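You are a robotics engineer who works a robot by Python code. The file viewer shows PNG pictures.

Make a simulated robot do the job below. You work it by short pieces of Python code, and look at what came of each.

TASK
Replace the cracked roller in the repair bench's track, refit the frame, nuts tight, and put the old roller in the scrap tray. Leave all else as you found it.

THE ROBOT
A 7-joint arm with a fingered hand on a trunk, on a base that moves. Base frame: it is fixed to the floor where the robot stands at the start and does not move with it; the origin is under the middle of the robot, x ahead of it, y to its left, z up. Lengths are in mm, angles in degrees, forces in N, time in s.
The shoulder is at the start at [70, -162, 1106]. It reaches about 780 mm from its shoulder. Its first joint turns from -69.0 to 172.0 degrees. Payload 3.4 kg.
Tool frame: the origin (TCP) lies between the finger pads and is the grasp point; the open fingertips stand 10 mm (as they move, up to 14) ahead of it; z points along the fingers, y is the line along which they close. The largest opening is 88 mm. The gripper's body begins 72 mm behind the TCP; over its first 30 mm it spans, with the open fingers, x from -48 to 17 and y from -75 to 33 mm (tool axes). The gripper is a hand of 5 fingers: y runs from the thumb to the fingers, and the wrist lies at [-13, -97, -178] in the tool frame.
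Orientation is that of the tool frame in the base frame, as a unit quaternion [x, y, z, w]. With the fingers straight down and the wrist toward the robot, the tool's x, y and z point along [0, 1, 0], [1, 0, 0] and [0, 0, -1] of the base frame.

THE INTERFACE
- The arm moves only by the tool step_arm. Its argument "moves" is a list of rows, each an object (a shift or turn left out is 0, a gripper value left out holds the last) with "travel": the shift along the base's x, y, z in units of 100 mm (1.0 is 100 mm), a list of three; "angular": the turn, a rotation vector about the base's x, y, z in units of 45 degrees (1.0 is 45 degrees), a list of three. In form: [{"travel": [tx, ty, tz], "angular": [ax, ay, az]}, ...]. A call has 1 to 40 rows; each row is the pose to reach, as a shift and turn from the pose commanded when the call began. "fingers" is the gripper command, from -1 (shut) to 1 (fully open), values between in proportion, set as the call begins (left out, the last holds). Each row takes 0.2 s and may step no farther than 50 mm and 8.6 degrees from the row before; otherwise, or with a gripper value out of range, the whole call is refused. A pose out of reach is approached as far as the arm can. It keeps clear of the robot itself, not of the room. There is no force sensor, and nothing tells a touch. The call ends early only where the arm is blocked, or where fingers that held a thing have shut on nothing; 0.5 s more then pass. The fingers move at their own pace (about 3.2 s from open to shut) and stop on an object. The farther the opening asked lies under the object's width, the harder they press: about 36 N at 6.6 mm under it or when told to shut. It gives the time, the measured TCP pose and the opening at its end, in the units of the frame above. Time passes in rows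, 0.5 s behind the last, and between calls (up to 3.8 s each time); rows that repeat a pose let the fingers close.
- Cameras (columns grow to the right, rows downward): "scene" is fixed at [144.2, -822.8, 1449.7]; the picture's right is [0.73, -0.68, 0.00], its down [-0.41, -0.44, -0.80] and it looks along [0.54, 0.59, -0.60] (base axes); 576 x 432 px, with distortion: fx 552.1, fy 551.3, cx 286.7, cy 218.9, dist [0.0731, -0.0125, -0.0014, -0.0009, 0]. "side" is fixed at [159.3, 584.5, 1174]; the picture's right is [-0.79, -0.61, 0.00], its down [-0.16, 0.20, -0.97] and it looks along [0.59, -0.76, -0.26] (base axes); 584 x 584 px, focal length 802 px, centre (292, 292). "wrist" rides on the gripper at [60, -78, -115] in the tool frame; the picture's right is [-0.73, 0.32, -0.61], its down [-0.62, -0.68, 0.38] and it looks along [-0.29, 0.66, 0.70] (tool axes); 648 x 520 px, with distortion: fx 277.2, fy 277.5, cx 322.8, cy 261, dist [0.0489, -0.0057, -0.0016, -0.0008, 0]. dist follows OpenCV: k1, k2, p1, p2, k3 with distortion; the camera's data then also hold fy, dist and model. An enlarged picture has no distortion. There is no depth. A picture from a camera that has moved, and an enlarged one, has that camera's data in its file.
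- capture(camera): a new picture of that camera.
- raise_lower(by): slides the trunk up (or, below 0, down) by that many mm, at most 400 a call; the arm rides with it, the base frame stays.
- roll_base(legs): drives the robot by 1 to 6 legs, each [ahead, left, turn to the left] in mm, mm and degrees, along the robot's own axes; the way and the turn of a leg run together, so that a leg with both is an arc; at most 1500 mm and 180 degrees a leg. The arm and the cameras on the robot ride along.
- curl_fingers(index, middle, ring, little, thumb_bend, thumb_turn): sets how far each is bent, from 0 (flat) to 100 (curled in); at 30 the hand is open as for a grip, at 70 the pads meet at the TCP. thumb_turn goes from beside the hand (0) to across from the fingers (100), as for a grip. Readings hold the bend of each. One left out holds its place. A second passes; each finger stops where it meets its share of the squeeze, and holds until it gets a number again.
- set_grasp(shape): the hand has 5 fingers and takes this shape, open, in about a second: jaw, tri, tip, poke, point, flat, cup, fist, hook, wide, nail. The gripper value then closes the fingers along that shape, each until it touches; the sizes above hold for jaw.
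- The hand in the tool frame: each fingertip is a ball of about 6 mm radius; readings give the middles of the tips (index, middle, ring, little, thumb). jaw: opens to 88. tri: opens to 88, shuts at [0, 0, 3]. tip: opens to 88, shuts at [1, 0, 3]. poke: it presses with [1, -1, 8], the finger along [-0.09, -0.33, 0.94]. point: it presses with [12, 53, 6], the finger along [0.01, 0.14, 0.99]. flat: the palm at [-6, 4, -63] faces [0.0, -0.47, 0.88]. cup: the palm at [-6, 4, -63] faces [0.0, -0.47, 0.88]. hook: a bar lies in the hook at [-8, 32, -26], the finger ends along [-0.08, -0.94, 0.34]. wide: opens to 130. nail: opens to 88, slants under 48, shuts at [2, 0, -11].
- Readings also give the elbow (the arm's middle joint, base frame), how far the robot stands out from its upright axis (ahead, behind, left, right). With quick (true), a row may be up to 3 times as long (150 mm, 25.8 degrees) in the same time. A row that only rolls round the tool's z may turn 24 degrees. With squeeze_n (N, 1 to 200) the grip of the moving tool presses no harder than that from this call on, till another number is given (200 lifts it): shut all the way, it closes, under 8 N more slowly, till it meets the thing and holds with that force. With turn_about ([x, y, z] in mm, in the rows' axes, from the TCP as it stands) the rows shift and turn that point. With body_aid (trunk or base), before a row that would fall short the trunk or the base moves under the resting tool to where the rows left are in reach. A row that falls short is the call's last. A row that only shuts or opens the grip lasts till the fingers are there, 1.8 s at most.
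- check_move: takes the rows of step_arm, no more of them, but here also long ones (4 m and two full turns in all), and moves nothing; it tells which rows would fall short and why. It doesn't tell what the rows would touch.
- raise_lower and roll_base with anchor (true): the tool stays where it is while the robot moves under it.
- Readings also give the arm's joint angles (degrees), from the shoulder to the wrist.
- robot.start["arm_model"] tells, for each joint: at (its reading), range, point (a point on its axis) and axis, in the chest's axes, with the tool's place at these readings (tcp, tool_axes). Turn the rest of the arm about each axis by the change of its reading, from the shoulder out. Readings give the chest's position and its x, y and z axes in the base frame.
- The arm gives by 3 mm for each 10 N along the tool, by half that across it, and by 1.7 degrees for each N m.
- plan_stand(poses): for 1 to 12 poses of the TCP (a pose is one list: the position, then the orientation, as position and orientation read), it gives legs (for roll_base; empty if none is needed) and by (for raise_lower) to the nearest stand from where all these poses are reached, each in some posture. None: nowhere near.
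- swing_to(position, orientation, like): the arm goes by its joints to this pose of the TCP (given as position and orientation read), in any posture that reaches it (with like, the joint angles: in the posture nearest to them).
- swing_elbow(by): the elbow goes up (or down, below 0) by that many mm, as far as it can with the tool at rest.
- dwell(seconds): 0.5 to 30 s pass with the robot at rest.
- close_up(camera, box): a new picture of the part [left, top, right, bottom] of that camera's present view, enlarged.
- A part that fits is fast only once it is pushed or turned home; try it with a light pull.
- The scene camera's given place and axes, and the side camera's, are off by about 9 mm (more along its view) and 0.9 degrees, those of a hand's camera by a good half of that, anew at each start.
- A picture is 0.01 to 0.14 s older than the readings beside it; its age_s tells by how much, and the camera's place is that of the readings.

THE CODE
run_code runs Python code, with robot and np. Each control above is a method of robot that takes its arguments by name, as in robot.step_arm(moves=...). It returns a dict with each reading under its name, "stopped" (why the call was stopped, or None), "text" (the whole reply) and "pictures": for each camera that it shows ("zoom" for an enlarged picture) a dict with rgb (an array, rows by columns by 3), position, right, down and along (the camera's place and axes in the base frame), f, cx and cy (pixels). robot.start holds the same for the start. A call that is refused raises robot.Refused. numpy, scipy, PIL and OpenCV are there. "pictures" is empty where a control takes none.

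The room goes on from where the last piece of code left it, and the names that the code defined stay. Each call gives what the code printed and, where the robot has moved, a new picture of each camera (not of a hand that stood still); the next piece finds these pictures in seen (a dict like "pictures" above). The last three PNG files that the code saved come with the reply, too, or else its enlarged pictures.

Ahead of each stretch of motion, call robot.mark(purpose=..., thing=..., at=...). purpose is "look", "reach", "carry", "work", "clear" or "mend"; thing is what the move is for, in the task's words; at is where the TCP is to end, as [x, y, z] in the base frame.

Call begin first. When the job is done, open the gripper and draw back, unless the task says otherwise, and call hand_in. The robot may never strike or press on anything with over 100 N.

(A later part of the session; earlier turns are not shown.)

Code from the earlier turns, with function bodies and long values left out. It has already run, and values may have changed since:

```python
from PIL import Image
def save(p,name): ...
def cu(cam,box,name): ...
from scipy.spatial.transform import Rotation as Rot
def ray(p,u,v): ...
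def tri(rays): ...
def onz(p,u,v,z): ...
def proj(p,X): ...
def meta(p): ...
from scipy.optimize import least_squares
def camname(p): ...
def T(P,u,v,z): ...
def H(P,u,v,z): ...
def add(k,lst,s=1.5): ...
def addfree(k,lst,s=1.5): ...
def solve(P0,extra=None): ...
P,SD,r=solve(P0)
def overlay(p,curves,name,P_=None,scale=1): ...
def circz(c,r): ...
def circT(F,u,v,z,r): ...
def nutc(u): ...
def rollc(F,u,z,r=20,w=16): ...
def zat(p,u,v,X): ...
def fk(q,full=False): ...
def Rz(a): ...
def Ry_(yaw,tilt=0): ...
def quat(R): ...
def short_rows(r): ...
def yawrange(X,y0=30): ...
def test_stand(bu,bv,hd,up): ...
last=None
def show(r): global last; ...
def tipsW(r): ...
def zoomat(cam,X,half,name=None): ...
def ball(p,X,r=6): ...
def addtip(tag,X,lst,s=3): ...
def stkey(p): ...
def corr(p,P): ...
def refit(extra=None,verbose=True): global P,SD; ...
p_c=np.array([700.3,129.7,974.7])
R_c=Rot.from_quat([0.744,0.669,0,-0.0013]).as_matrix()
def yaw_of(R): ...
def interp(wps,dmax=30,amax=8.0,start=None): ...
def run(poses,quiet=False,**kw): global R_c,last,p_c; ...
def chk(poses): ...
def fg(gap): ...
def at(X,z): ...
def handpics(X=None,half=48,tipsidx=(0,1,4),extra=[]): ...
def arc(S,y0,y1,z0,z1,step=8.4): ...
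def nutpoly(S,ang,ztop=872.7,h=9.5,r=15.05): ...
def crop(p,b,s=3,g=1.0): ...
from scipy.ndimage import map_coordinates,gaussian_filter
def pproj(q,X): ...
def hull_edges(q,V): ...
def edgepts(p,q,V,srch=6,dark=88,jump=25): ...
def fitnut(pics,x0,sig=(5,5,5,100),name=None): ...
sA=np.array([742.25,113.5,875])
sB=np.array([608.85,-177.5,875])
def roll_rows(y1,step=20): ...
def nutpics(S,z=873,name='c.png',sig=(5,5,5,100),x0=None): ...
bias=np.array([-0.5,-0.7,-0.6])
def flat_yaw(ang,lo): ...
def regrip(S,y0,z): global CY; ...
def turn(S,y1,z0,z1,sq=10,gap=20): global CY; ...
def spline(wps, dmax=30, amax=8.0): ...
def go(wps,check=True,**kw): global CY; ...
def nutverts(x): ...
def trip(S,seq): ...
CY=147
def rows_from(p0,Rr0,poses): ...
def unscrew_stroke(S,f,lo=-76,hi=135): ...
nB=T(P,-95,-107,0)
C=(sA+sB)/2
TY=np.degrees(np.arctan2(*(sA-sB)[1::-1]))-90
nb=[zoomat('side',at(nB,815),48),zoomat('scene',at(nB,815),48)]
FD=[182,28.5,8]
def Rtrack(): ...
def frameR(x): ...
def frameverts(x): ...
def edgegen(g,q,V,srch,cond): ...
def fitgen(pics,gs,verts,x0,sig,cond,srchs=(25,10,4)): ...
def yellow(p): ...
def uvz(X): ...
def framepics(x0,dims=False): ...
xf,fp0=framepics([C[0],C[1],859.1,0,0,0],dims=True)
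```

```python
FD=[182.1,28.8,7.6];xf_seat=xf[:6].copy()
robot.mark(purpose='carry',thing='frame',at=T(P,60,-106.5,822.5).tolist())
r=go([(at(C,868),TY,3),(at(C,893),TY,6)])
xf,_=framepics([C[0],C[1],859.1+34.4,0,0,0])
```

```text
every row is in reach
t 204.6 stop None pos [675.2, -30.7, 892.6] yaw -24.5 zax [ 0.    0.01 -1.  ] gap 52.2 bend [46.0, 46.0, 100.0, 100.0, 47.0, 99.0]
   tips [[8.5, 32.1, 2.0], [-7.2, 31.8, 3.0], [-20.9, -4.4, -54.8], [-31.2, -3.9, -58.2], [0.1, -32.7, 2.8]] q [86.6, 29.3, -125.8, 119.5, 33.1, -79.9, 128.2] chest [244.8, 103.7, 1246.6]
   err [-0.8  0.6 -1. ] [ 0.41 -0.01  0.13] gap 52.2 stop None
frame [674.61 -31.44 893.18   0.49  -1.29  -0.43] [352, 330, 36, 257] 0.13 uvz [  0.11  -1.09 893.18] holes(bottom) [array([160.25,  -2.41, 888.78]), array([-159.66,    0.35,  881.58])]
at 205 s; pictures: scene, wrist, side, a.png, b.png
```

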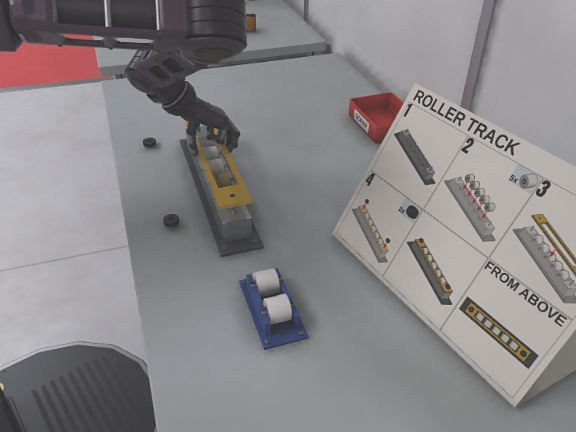

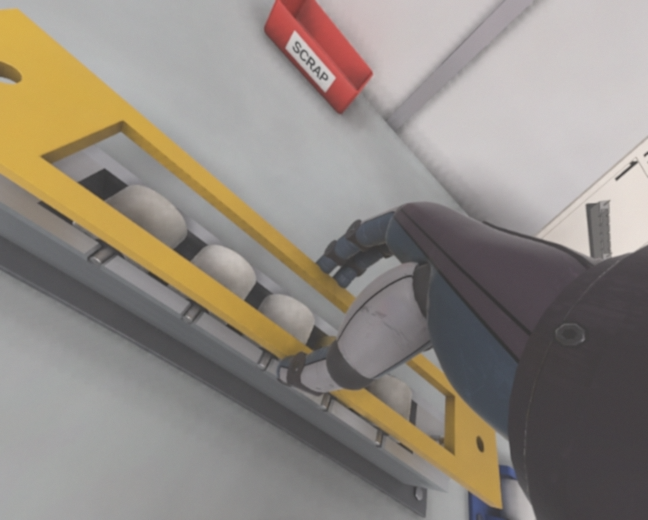

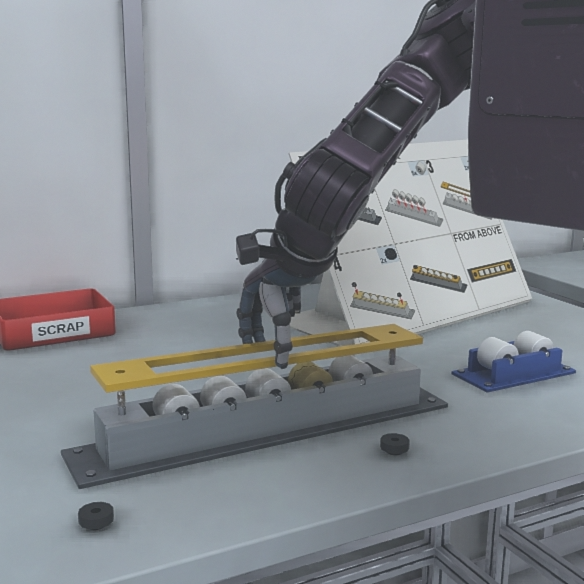

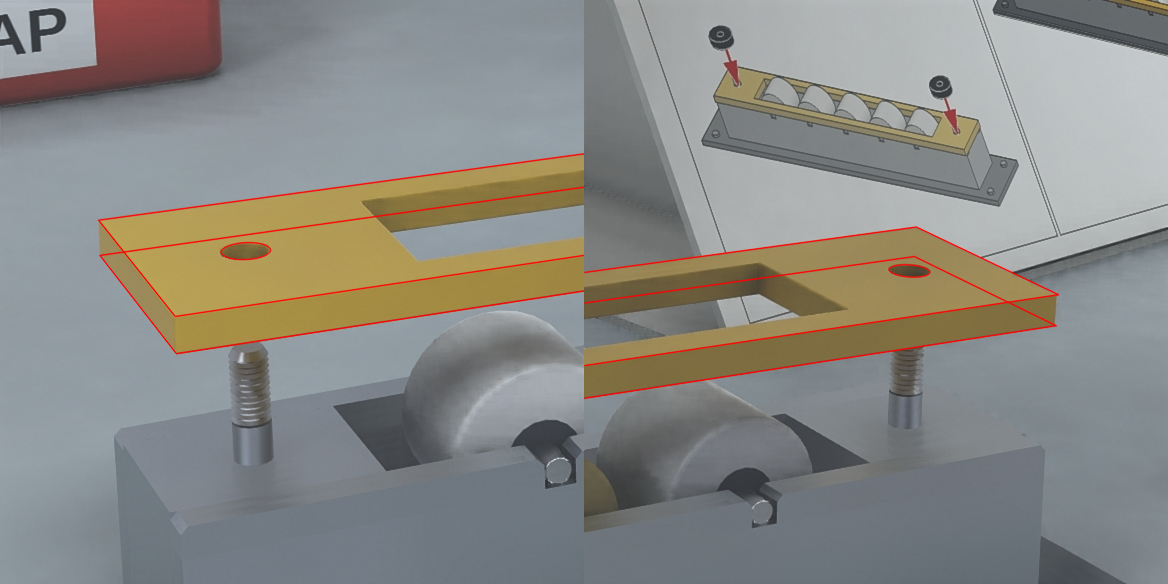

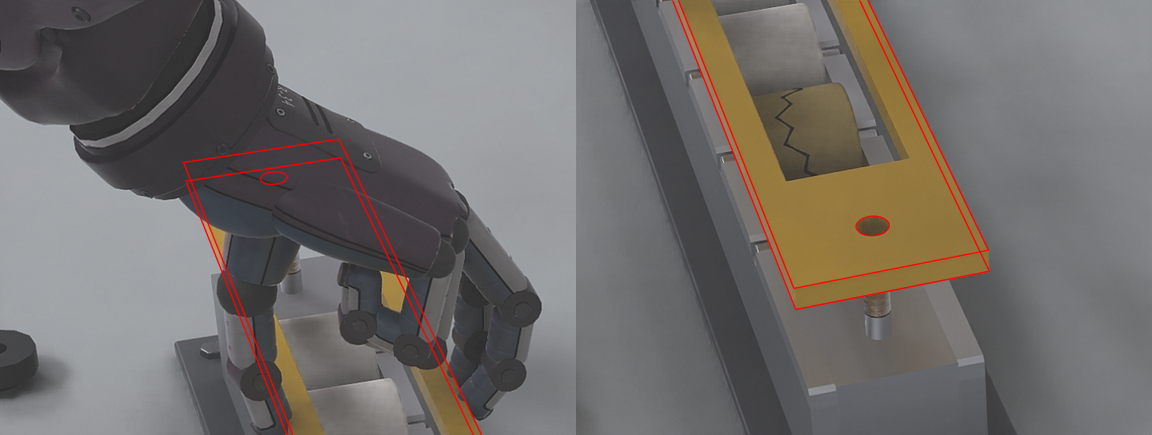

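```python
nA=np.array([668.13,208.01,815.09]);nB=np.array([540.21,-72.89,814.96])
def hand_for(x,xt):
    D=frameR(xt)@frameR(x).T
    return np.array(xt[:3])+D@(p_c-x[:3]),D@R_c
def smooth(wps,amax=8.0):
    # wps: (commanded position, rotation, step)
    from scipy.interpolate import PchipInterpolator
    rows=rows_from(p_c,R_c,[(w[0],w[1]) for w in wps])
    X=np.array([[0.]*6]+[list(np.array(a['travel'])*100)+list(np.array(a['angular'])*45) for a in rows]);c=[0]
    for i,w in enumerate(wps):
        d=X[i+1]-X[i];c.append(c[-1]+max(np.linalg.norm(d[:3])/(w[2] if len(w)>2 else 30),np.linalg.norm(d[3:])/amax,.3))
    F=PchipInterpolator(c,X);n=int(np.ceil(c[-1]))
    while True:
        Y=F(np.linspace(0,c[-1],n+1));D=np.diff(Y,axis=0)
        if np.linalg.norm(D[:,:3],axis=1).max()<48 and np.linalg.norm(D[:,3:],axis=1).max()<8.5: break
        n+=1
    return [(p_c+y[:3],Rot.from_rotvec(np.radians(y[3:])).as_matrix()@R_c) for y in Y[1:]]
def goR(wps,**kw):
    global CY
    ps=smooth(wps)
    if short_rows(chk(ps)): raise RuntimeError('short')
    r=run(ps,**kw);CY=yaw_of(R_c);return r
ez=np.array([0,0,1.])
m=(nA+nB)/2;yn=np.degrees(np.arctan2(*(nA-nB)[1::-1]))-P['yaw']
xpark=np.array([m[0],m[1],823.0,yn,0,0]);print(xpark)
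pt,Rt=hand_for(xf,xpark)
r=goR([(at(p_c*.6+pt*.4,901),Rt,18),(at(p_c*.1+pt*.9,885),Rt,20),(pt+30*ez,Rt,15),(pt+6*ez,Rt,8)])
xf,_=framepics(xpark+[0,0,6,0,0,0])
```

```text
[604.17  67.56 823.     0.14   0.     0.  ]
every row is in reach
t 208.1 stop None pos [604.4, 69.2, 829.0] yaw -24.9 zax [-0.01 -0.02 -1.  ] gap 51.7 bend [46.0, 46.0, 100.0, 100.0, 47.0, 99.0]
   tips [[8.5, 32.1, 2.0], [-7.2, 31.8, 3.0], [-21.2, -4.3, -54.8], [-30.5, -4.6, -59.8], [0.3, -32.9, 3.1]] q [85.6, -4.4, -142.8, 113.9, 42.2, -80.4, 159.5] chest [244.9, 104.1, 1246.2]
   err [-1.2  1.5 -0.4] [ 0.03 -0.04  0.07] gap 51.7 stop None
frame [603.99  68.03 828.63  -0.53   0.85  -0.08] [336, 359, 65, 247] 0.16 uvz [  61.11 -106.73  828.63] holes(bottom) [array([ 220.97, -105.24,  818.25]), array([ -98.98, -108.21,  823.  ])]
at 208 s; pictures: scene, wrist, side, a.png, b.png
```

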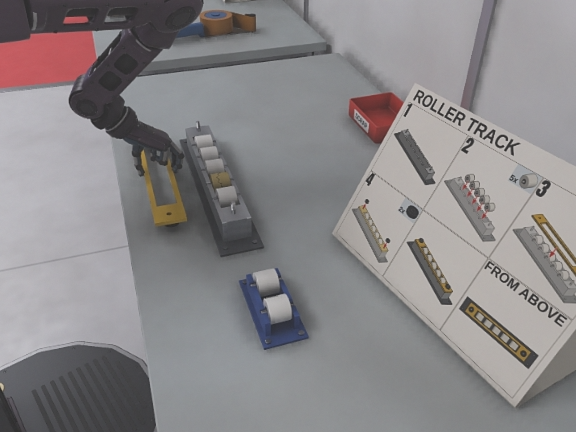

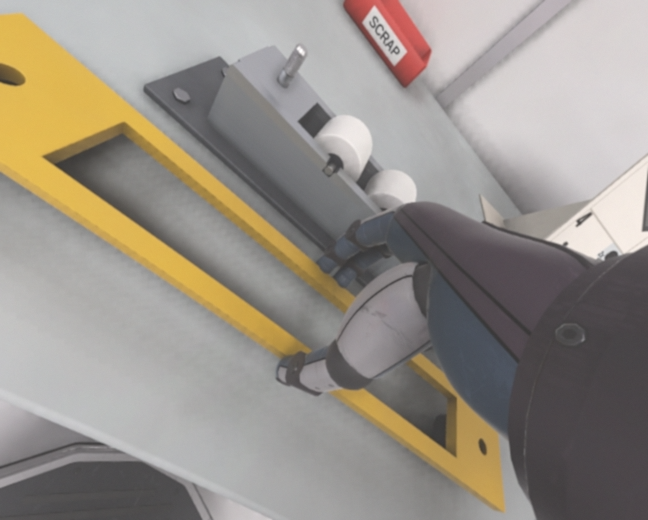

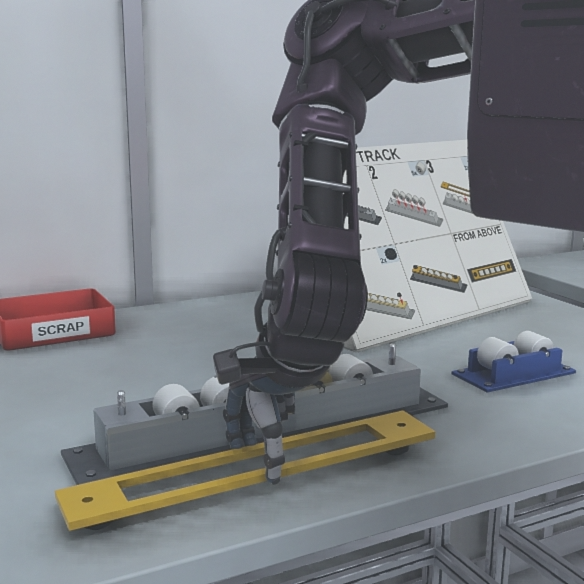

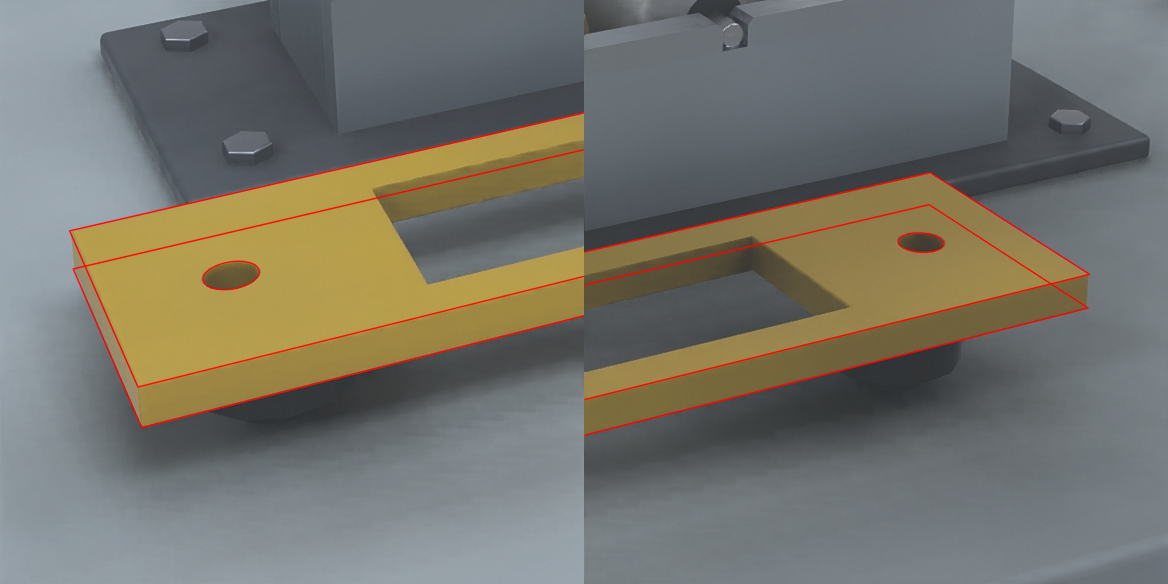

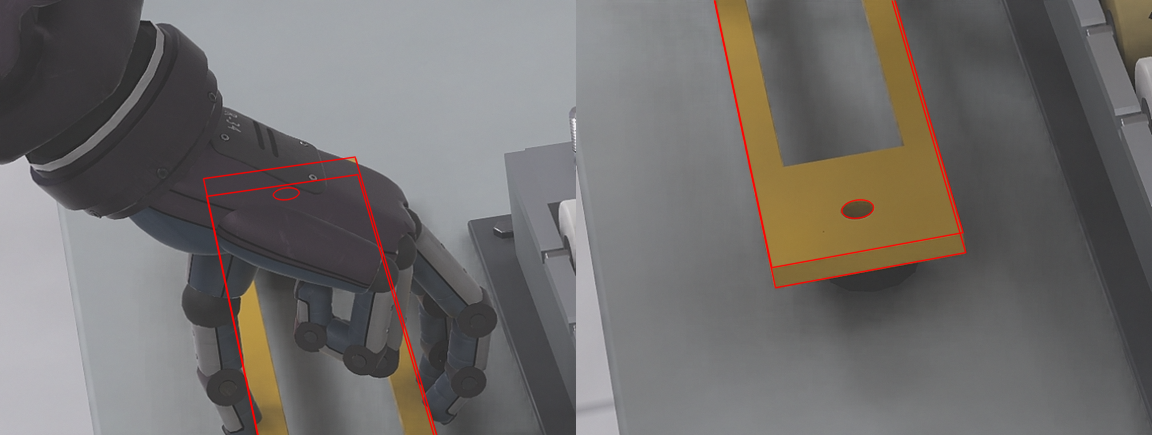

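```python
pt,Rt=hand_for(xf,np.array([xf[0],xf[1],822.8,-.2,0.15,0]))
r=run(interp([(pt,Rt,2.5)]),quiet=True)
robot.mark(purpose='clear',thing='frame',at=(pt+bias).tolist())
r=run([(p_c,R_c)],quiet=True,fingers=fg(70))
ro=T(P,-52,0,0)
robot.mark(purpose='reach',thing='cracked roller',at=at(ro,862.3).tolist())
r=goR([(p_c+22*ez,R_c,12),(T(P,45,-95,885),Ry_(TY)),(T(P,-40,-12,895),Ry_(TY)),(at(ro,880)-bias,Ry_(TY),15)])
xf,_=framepics(xpark)
cs=[]
for i in range(5): cs+=rollc(T,52*(i-2),847)
a=zoomat('side',at(ro,855),48);b=zoomat('scene',at(ro,855),48)
Image.fromarray(np.hstack([overlay(a,cs,None)[70:505],overlay(b,cs,None)])).save('c.png')
```

```text
err [-0.8 -1.  -0.1] [-0.19 -0.08  0.24] gap 51.7 stop None
   err [-0.9 -1.1  0. ] [-0.19 -0.08  0.24] gap 72.2 stop None
every row is in reach
t 213.0 stop None pos [652.4, -79.3, 880.7] yaw -24.5 zax [-0. -0. -1.] gap 72.2 bend [38.0, 38.0, 95.0, 96.0, 37.0, 98.0]
   tips [[7.3, 41.6, 2.6], [-6.4, 41.1, 2.7], [-21.4, -6.4, -46.7], [-30.0, -6.1, -51.3], [-0.7, -42.1, 3.7]] q [94.2, 31.3, -141.4, 123.8, 27.9, -72.5, 137.3] chest [244.7, 103.8, 1244.7]
   err [-2.  -0.7  0.1] [-0.03  0.25  0.13] gap 72.2 stop None
frame [604.74  67.53 822.86  -0.29  -0.04  -0.18] [337, 302, 240, 252] 0.15 uvz [  60.97 -105.85  822.86] holes(bottom) [array([ 220.97, -105.02,  814.97]), array([ -99.02, -106.62,  814.74])]
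at 213 s; pictures: scene, wrist, side, a.png, b.png, c.png
```

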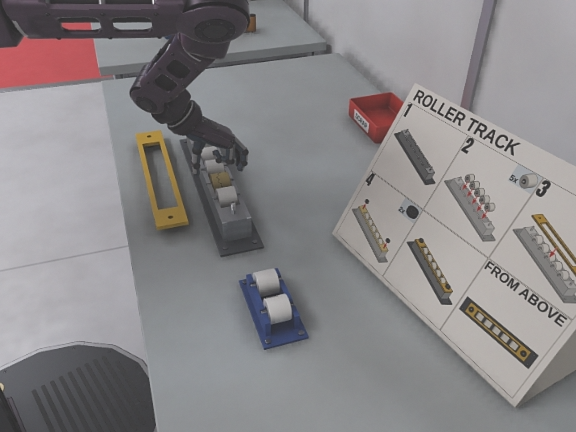

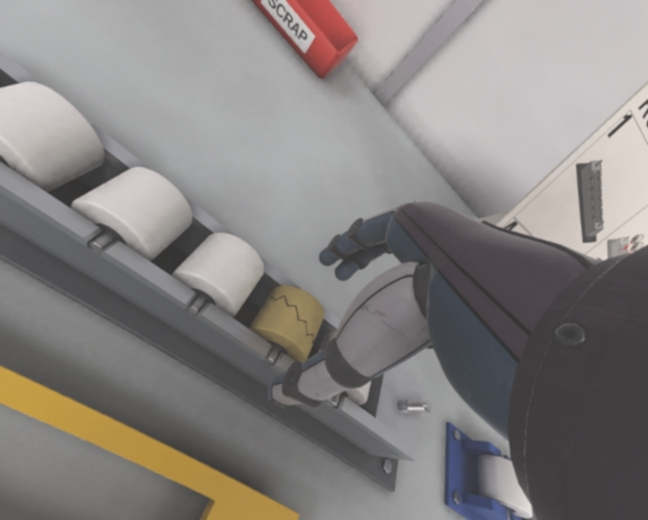

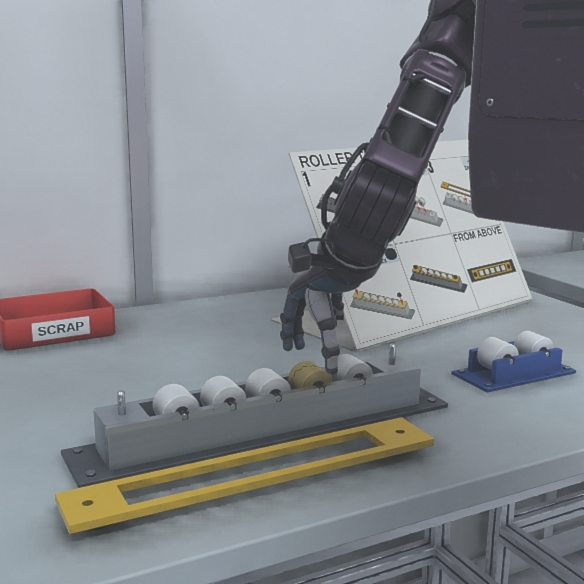

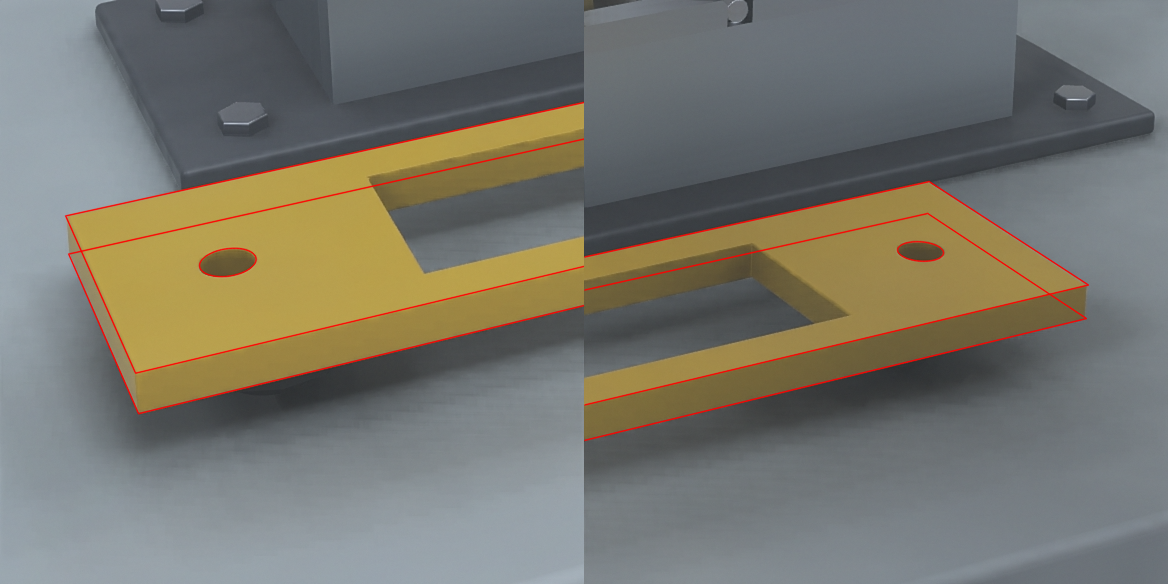

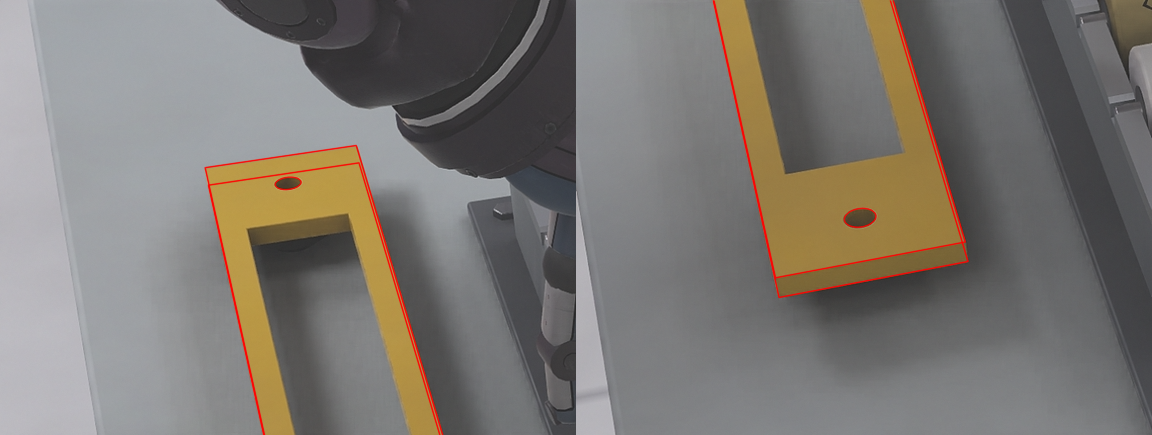

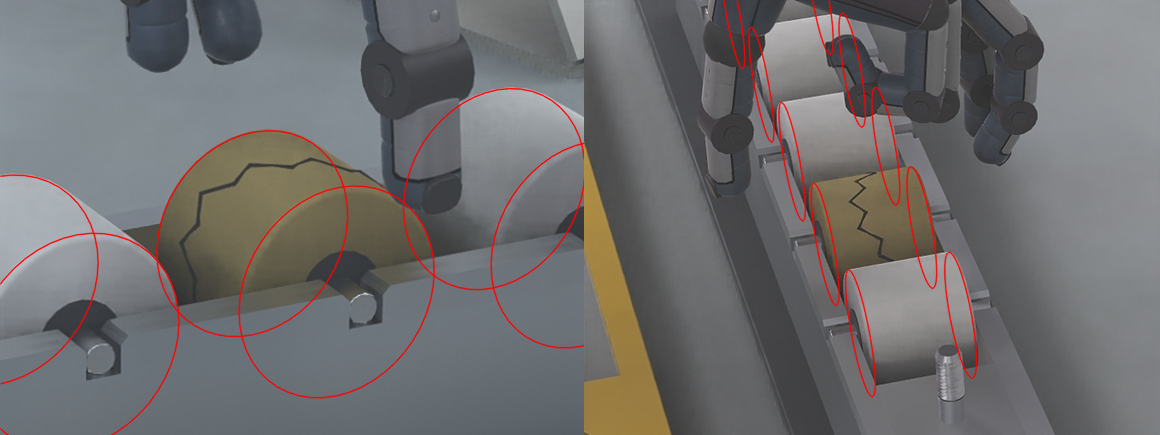

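```python
ref_old=(a,b)
r=run(interp([(at(ro,862.4)-bias,Ry_(TY),5)]),quiet=True,fingers=fg(46))
r=run([(p_c,R_c)],fingers=fg(22),squeeze_n=10)
ph=handpics(extra=rollc(T,-52,847))
```

```text
err [-1.4 -0.4 -0.2] [-0.09  0.35  0.23] gap 45.4 stop None
t 215.9 stop None pos [653.4, -78.5, 863.1] yaw -24.5 zax [-0. -0. -1.] gap 28.1 bend [57.0, 57.0, 99.0, 100.0, 57.0, 100.0]
   tips [[7.2, 19.7, 2.7], [-8.1, 20.7, 3.3], [-21.3, -6.2, -50.9], [-29.3, -6.2, -56.2], [-0.4, -20.5, 3.2]] q [88.4, 33.0, -137.8, 120.8, 25.3, -73.5, 134.5] chest [244.0, 103.9, 1246.2]
   err [-1.   0.1  0.1] [-0.03  0.25  0.13] gap 28.1 stop None
at 216 s; pictures: scene, wrist, side, a.png, b.png, c.png
```

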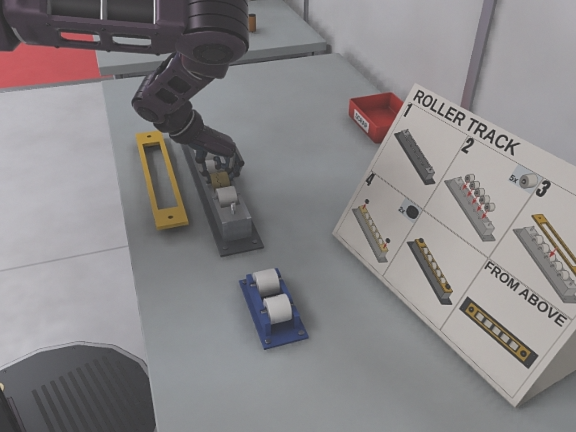

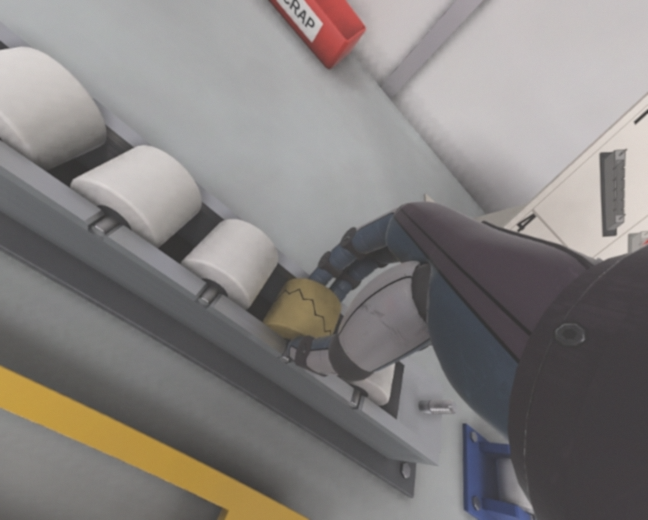

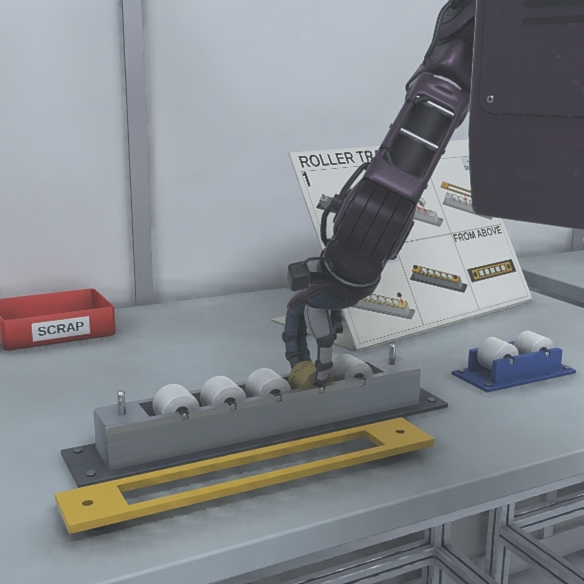

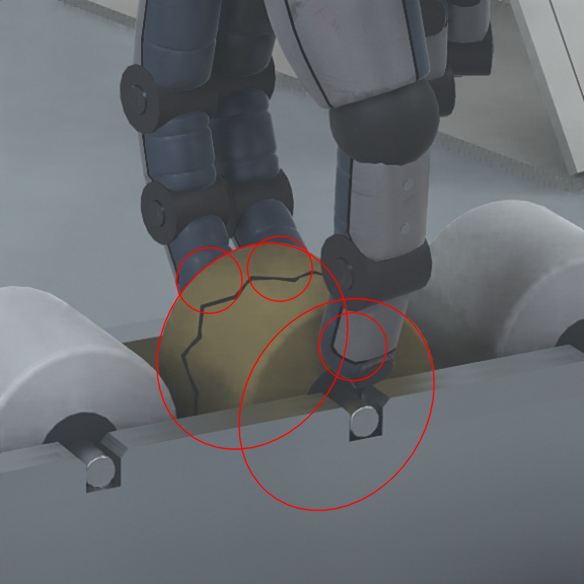

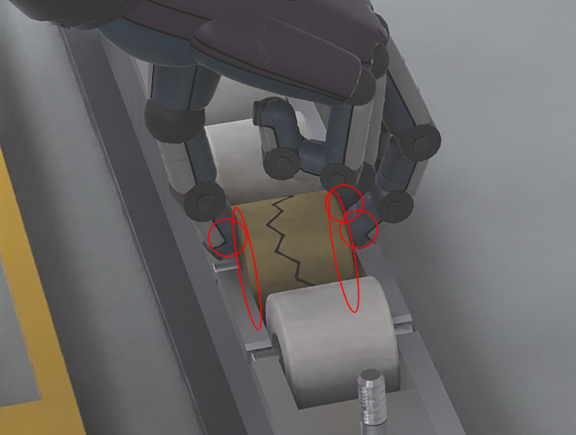

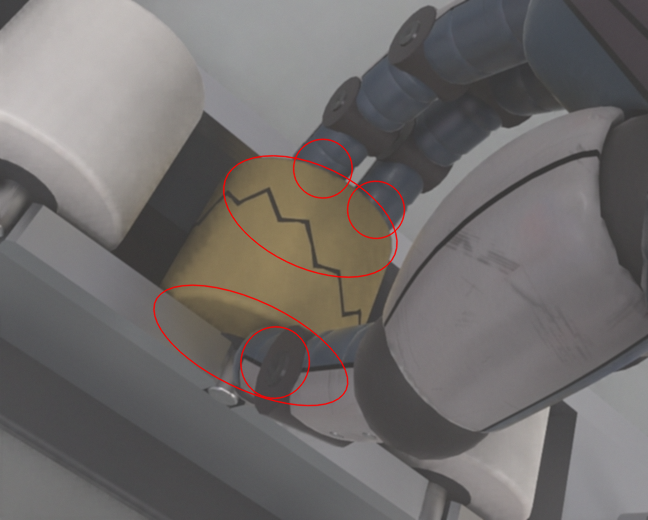

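```python
pk=T(P,-250,3,0)
print(uvz(H(P,P['HL'],0,0)),uvz(H(P,P['Hp'],0,0)))
robot.mark(purpose='carry',thing='cracked roller',at=at(pk,836.4).tolist())
r=go([(at(ro,875),TY,5),(at(ro,912),TY,15),(T(P,-100,0,932),TY),(T(P,-205,2,930),TY),(at(pk,895),TY),(at(pk,855),TY,20),(at(pk,842),TY,7)])
ph=handpics(extra=[circT(T,-250,3+s*16,826.6,20) for s in (1,-1)])
```

```text
[-285.65   10.22    0.  ] [-330.2   10.2    0. ]
every row is in reach
t 220.3 stop None pos [573.4, -258.1, 841.8] yaw -24.4 zax [-0.01 -0.   -1.  ] gap 28.1 bend [57.0, 57.0, 100.0, 100.0, 57.0, 100.0]
   tips [[7.2, 19.7, 2.7], [-8.1, 20.7, 3.3], [-20.8, -3.5, -54.8], [-30.9, -3.8, -58.5], [-0.4, -20.5, 3.2]] q [72.2, 76.7, -125.0, 120.9, 5.0, -52.7, 108.7] chest [244.5, 102.3, 1246.2]
   err [-1.2  1.7 -0.8] [-0.09  0.35  0.23] gap 28.1 stop None
at 220 s; pictures: scene, wrist, side, a.png, b.png, c.png
```

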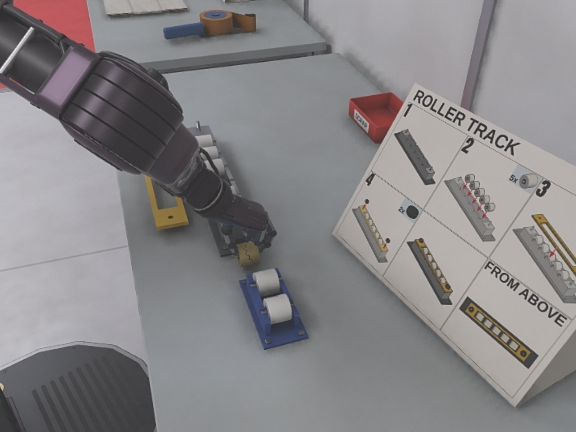

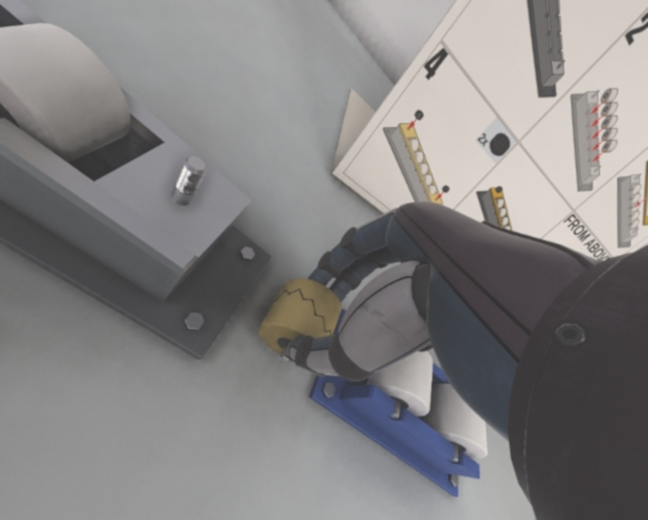

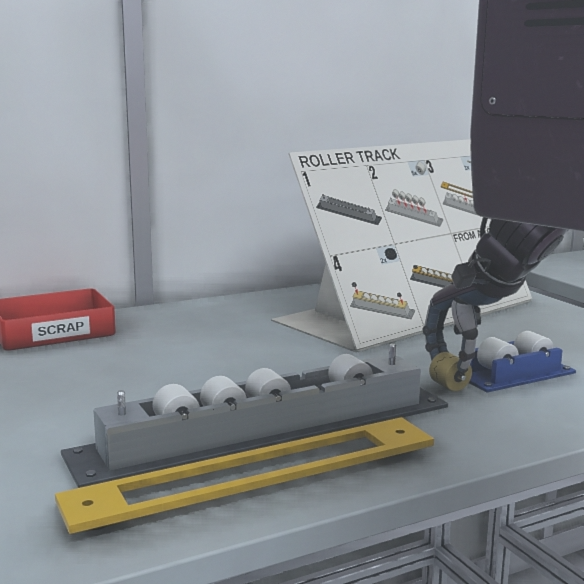

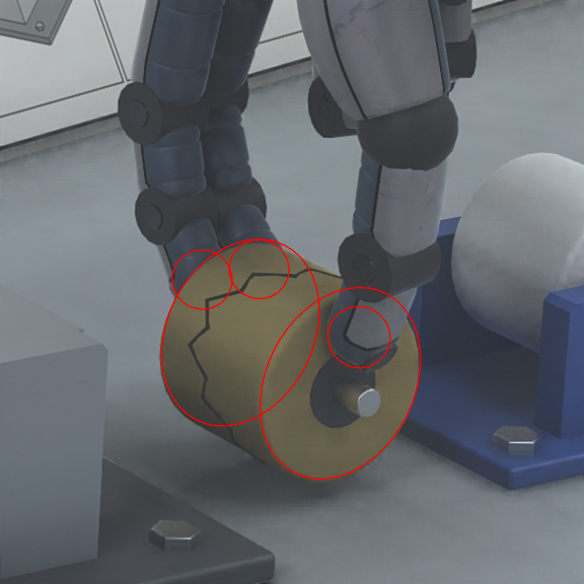

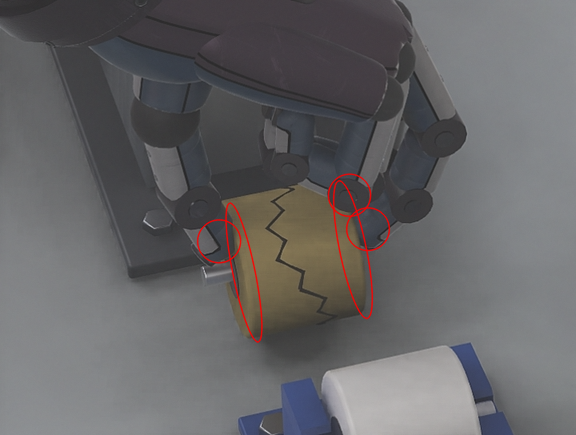

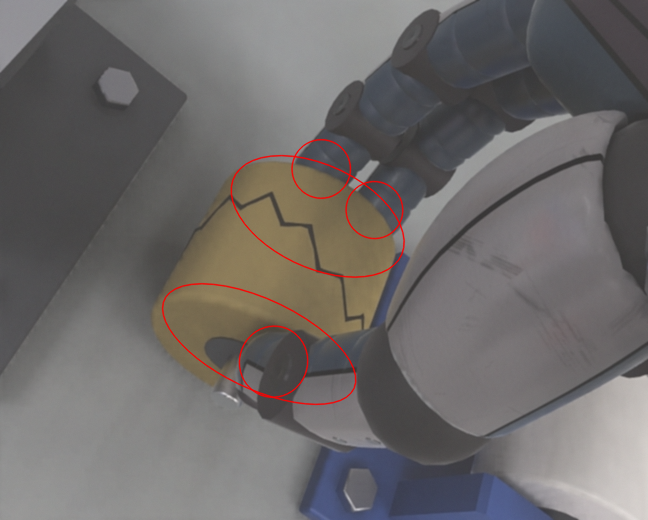

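```python
r=run(interp([(at(pk,836.1)-bias,Ry_(TY),3)]),quiet=True)
robot.mark(purpose='clear',thing='cracked roller',at=at(pk,836.1).tolist())
r=run([(p_c,R_c)],quiet=True,fingers=fg(48))
sp=H(P,P['Hp'],0,0)
robot.mark(purpose='reach',thing='spare roller',at=at(sp,847.2).tolist())
r=go([(at(pk,856),TY,10),(at(pk*.5+sp*.5,874),TY,20),(at(sp,866),TY,20)])
cs=rollc(H,P['Hp'],P['Hza'])+rollc(H,-P['Hp'],P['Hza'])+[circT(T,-250,3+s*16,821,20) for s in (1,-1)]
ph=handpics(X=at(sp,835),half=55,extra=cs)
```

```text
err [-0.2  1.5 -0.1] [0.07 0.32 0.13] gap 28.1 stop None
   err [-1.1  0.9  1. ] [0.07 0.32 0.13] gap 49.3 stop None
every row is in reach
t 224.4 stop None pos [544.7, -335.1, 866.7] yaw -24.3 zax [-0. -0. -1.] gap 49.3 bend [48.0, 48.0, 95.0, 96.0, 47.0, 100.0]
   tips [[7.2, 30.3, 3.8], [-8.3, 29.9, 4.1], [-20.8, -5.2, -46.9], [-30.1, -6.9, -52.1], [-0.1, -31.2, 3.2]] q [74.9, 91.5, -122.0, 116.6, 11.9, -37.3, 93.1] chest [244.1, 102.2, 1246.2]
   err [-3.   0.6  0.1] [-0.03  0.25  0.29] gap 49.3 stop None
at 224 s; pictures: scene, wrist, side, a.png, b.png, c.png
```

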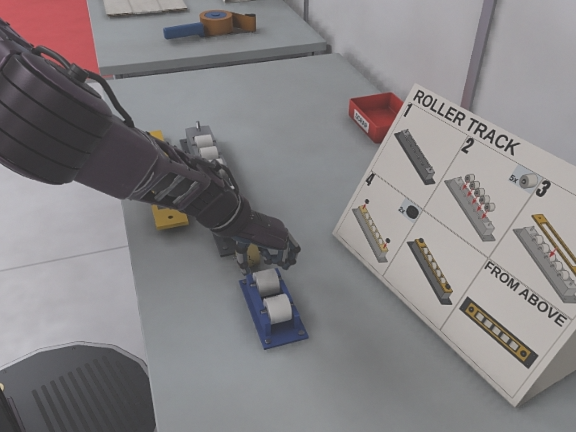

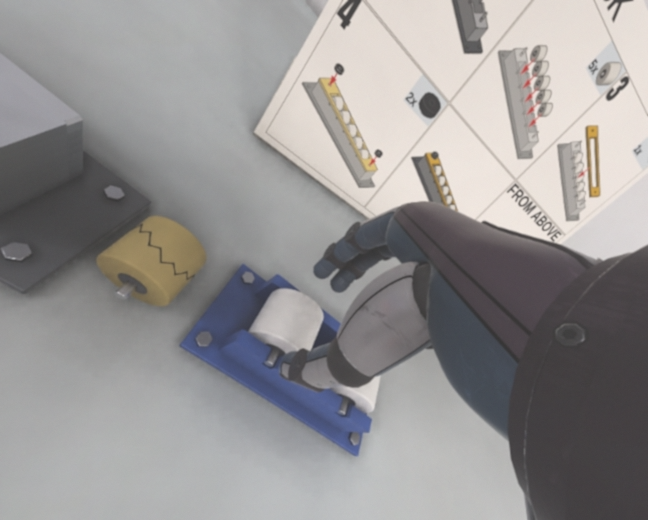

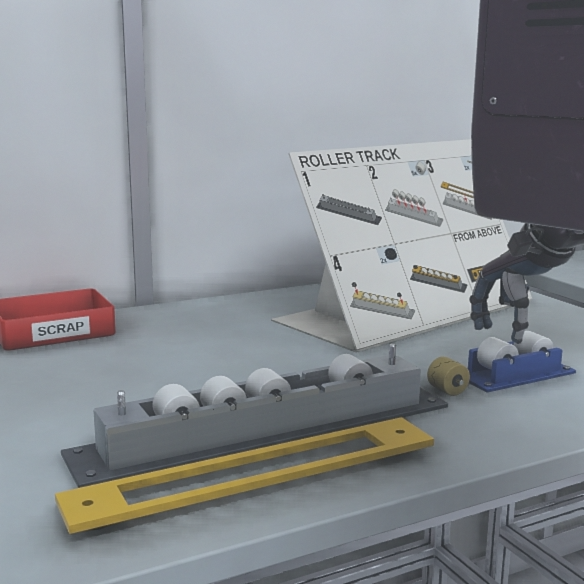

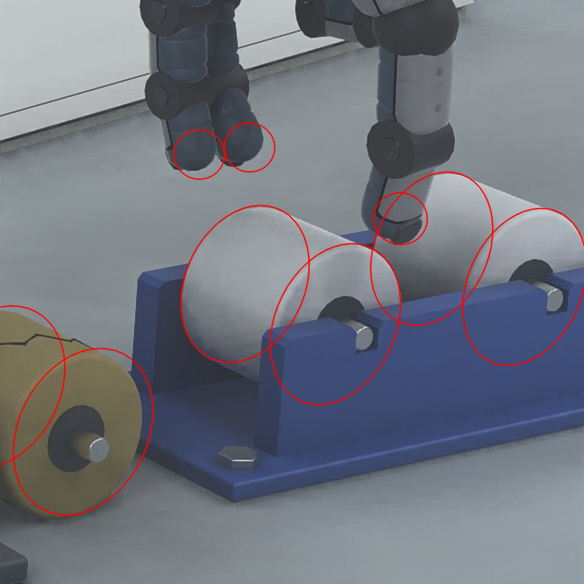

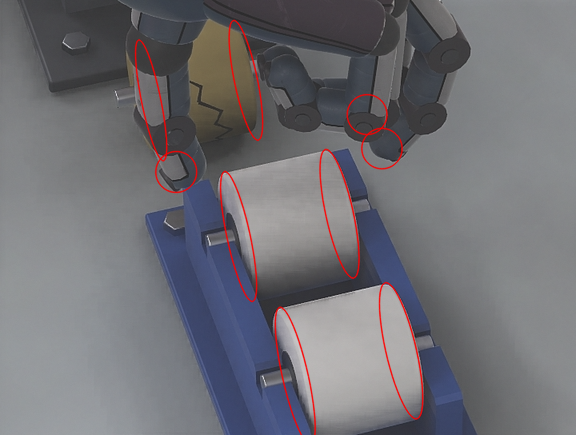

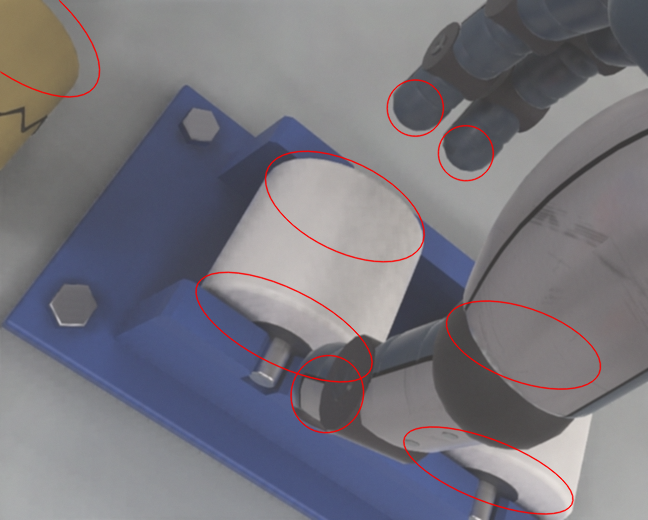

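```python
r=run(interp([(at(sp,847.0)-bias,Ry_(TY),6)]),quiet=True)
r=run([(p_c,R_c)],fingers=fg(22),squeeze_n=10)
assert 25<r['finger_gap']<34
robot.mark(purpose='carry',thing='spare roller',at=at(ro,862.4).tolist())
r=go([(at(sp,860),TY,5),(at(sp,895),TY,15),(T(P,-270,8,928),TY),(T(P,-110,0,932),TY),(at(ro,910),TY,20),(at(ro,890),TY,10)])
def rollpics(u,v,z,half=48):
    cs=[circT(T,u,v+s*16,z,20) for s in (1,-1)]+[circT(T,u,v+s*26,z,2.9) for s in (1,-1)]
    a=zoomat('side',T(P,u,v,z-6),half);b=zoomat('scene',T(P,u,v,z-6),half);c=zoomat('wrist',last['position'],110,'c.png')
    Image.fromarray(overlay(a,cs,None,scale=2)[184:984,134:1034]).save('a.png');Image.fromarray(overlay(b,cs,None,scale=3)[252:1052,414:1314]).save('b.png')
    return a,b,c
pr=rollpics(-52,0,874.6)
```

```text
err [-1.5 -0.6  0.4] [-0.12  0.19  0.13] gap 49.3 stop None
t 226.7 stop None pos [546.6, -336.5, 847.6] yaw -24.5 zax [-0. -0. -1.] gap 29.0 bend [57.0, 57.0, 98.0, 99.0, 57.0, 100.0]
   tips [[7.2, 20.0, 3.0], [-6.3, 20.3, 2.9], [-21.4, -6.3, -50.1], [-29.8, -6.8, -54.9], [0.4, -22.1, 1.7]] q [72.5, 88.5, -123.6, 113.5, 6.3, -36.0, 99.8] chest [244.2, 102.1, 1246.2]
   err [-1.1 -0.8  0. ] [-0.12  0.19  0.13] gap 29.0 stop None
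every row is in reach
t 230.8 stop None pos [654.4, -78.9, 890.1] yaw -24.5 zax [-0.  0. -1.] gap 28.4 bend [57.0, 57.0, 100.0, 100.0, 56.0, 100.0]
   tips [[7.1, 20.2, 4.1], [-6.3, 20.3, 2.9], [-21.5, -4.4, -55.0], [-30.6, -4.9, -59.3], [0.4, -22.1, 1.7]] q [83.9, 40.7, -125.0, 124.8, 26.5, -79.4, 123.3] chest [245.8, 103.7, 1247.0]
   err [ 0.  -0.3 -0.5] [0.25 0.03 0.13] gap 28.4 stop None
at 231 s; pictures: scene, wrist, side, c.png, a.png, b.png
```

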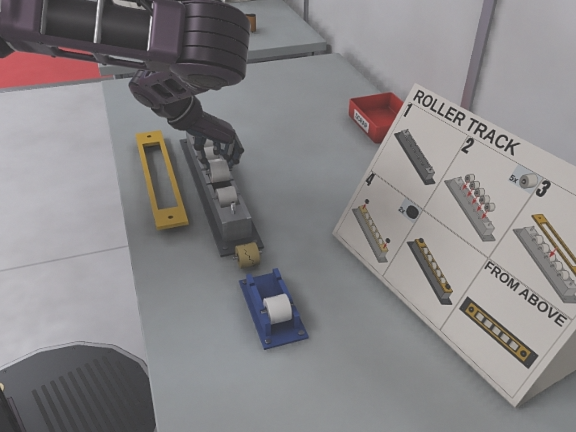

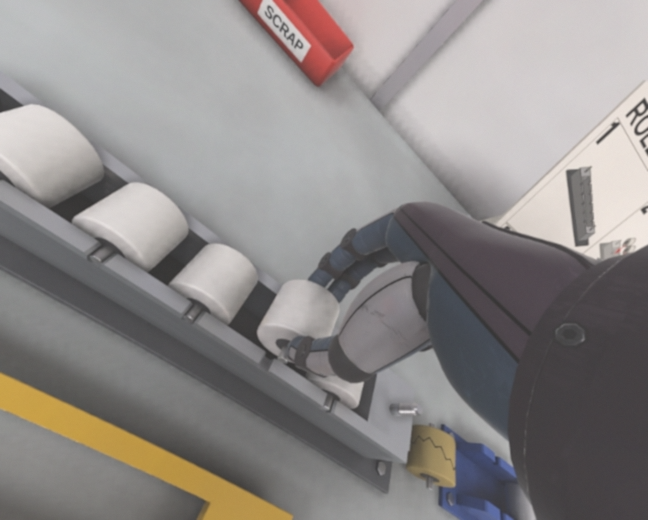

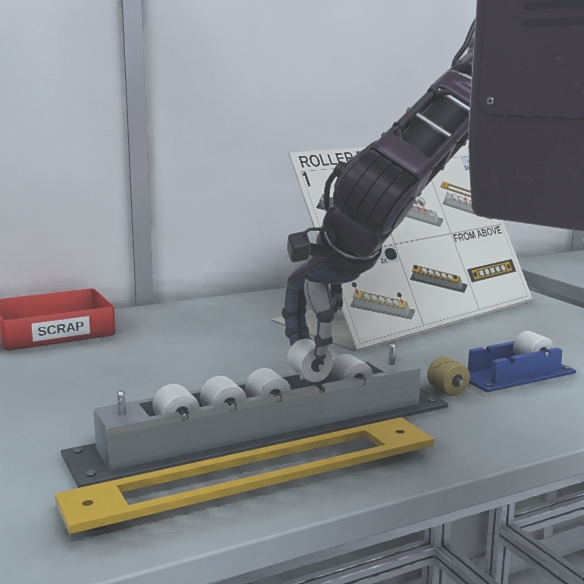

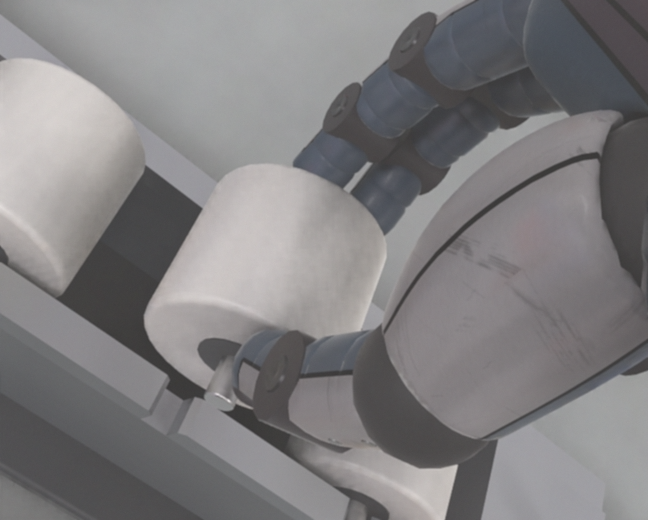

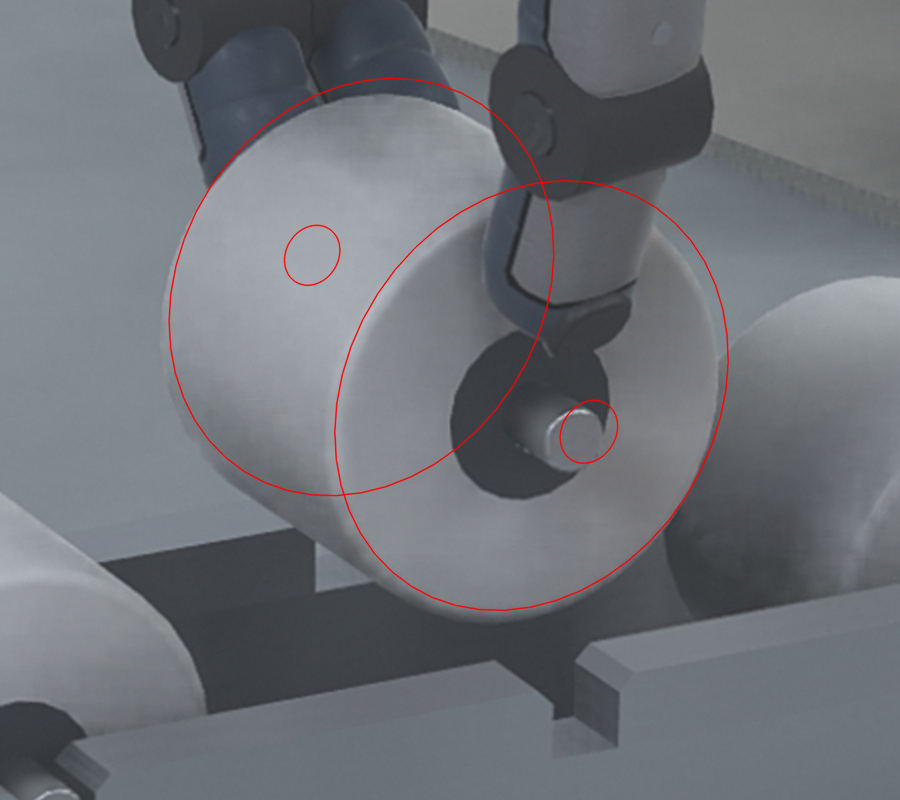

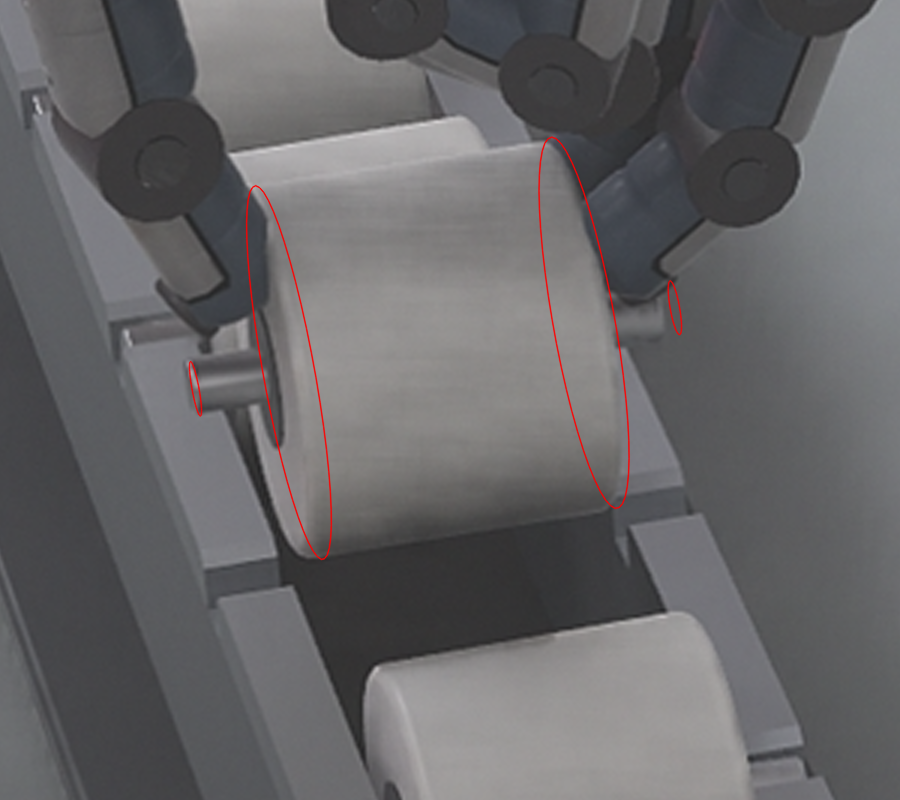

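```python
X,e=tri([ray(corr(pr[0],P),354.25,312.25),ray(corr(pr[1],P),202,212)]);pin=uvz(X);print('pin',pin,e)
def onv(p,u,v,vv):
    o,d=ray(corr(p,P),u,v);a=uvz(o);b=uvz(o+d)-a;return a+b*(vv-a[1])/b[1]
sl=[onv(pr[0],(x+134.5)/2-.5,(y+184.5)/2-.5,-26) for x,y in ((553,757),(619,746))];print('slot',sl)
X0,e=tri([ray(corr(ref_old[0],P),363.5,378),ray(corr(ref_old[1],P),212,245)]);print('old pin',uvz(X0),e)
du=(sl[0][0]+sl[1][0])/2-pin[0];dz=847-pin[2];print(du,dz)
assert abs(du)<2
ri=T(P,-52+du,0.1,0)
r=go([(at(ri,884),TY,4),(at(ri,890+dz+7),TY,5)],quiet=True)
pr=rollpics(-52,0,854)
```

```text
pin [-50.58 -26.01 874.02] [0.10492651152362872, 0.10492651152377884]
slot [array([-48.96, -26.  , 844.43]), array([-55.69, -26.  , 844.24])]
old pin [-51.73 -25.41 847.82] [0.5321253460763756, 0.5321253460764804]
-1.7436589907696387 -27.0248833472441
every row is in reach
   err [-0.4  0.1 -0.5] [0.25 0.03 0.13] gap 28.4 stop None
at 232 s; pictures: scene, wrist, side, c.png, a.png, b.png
```

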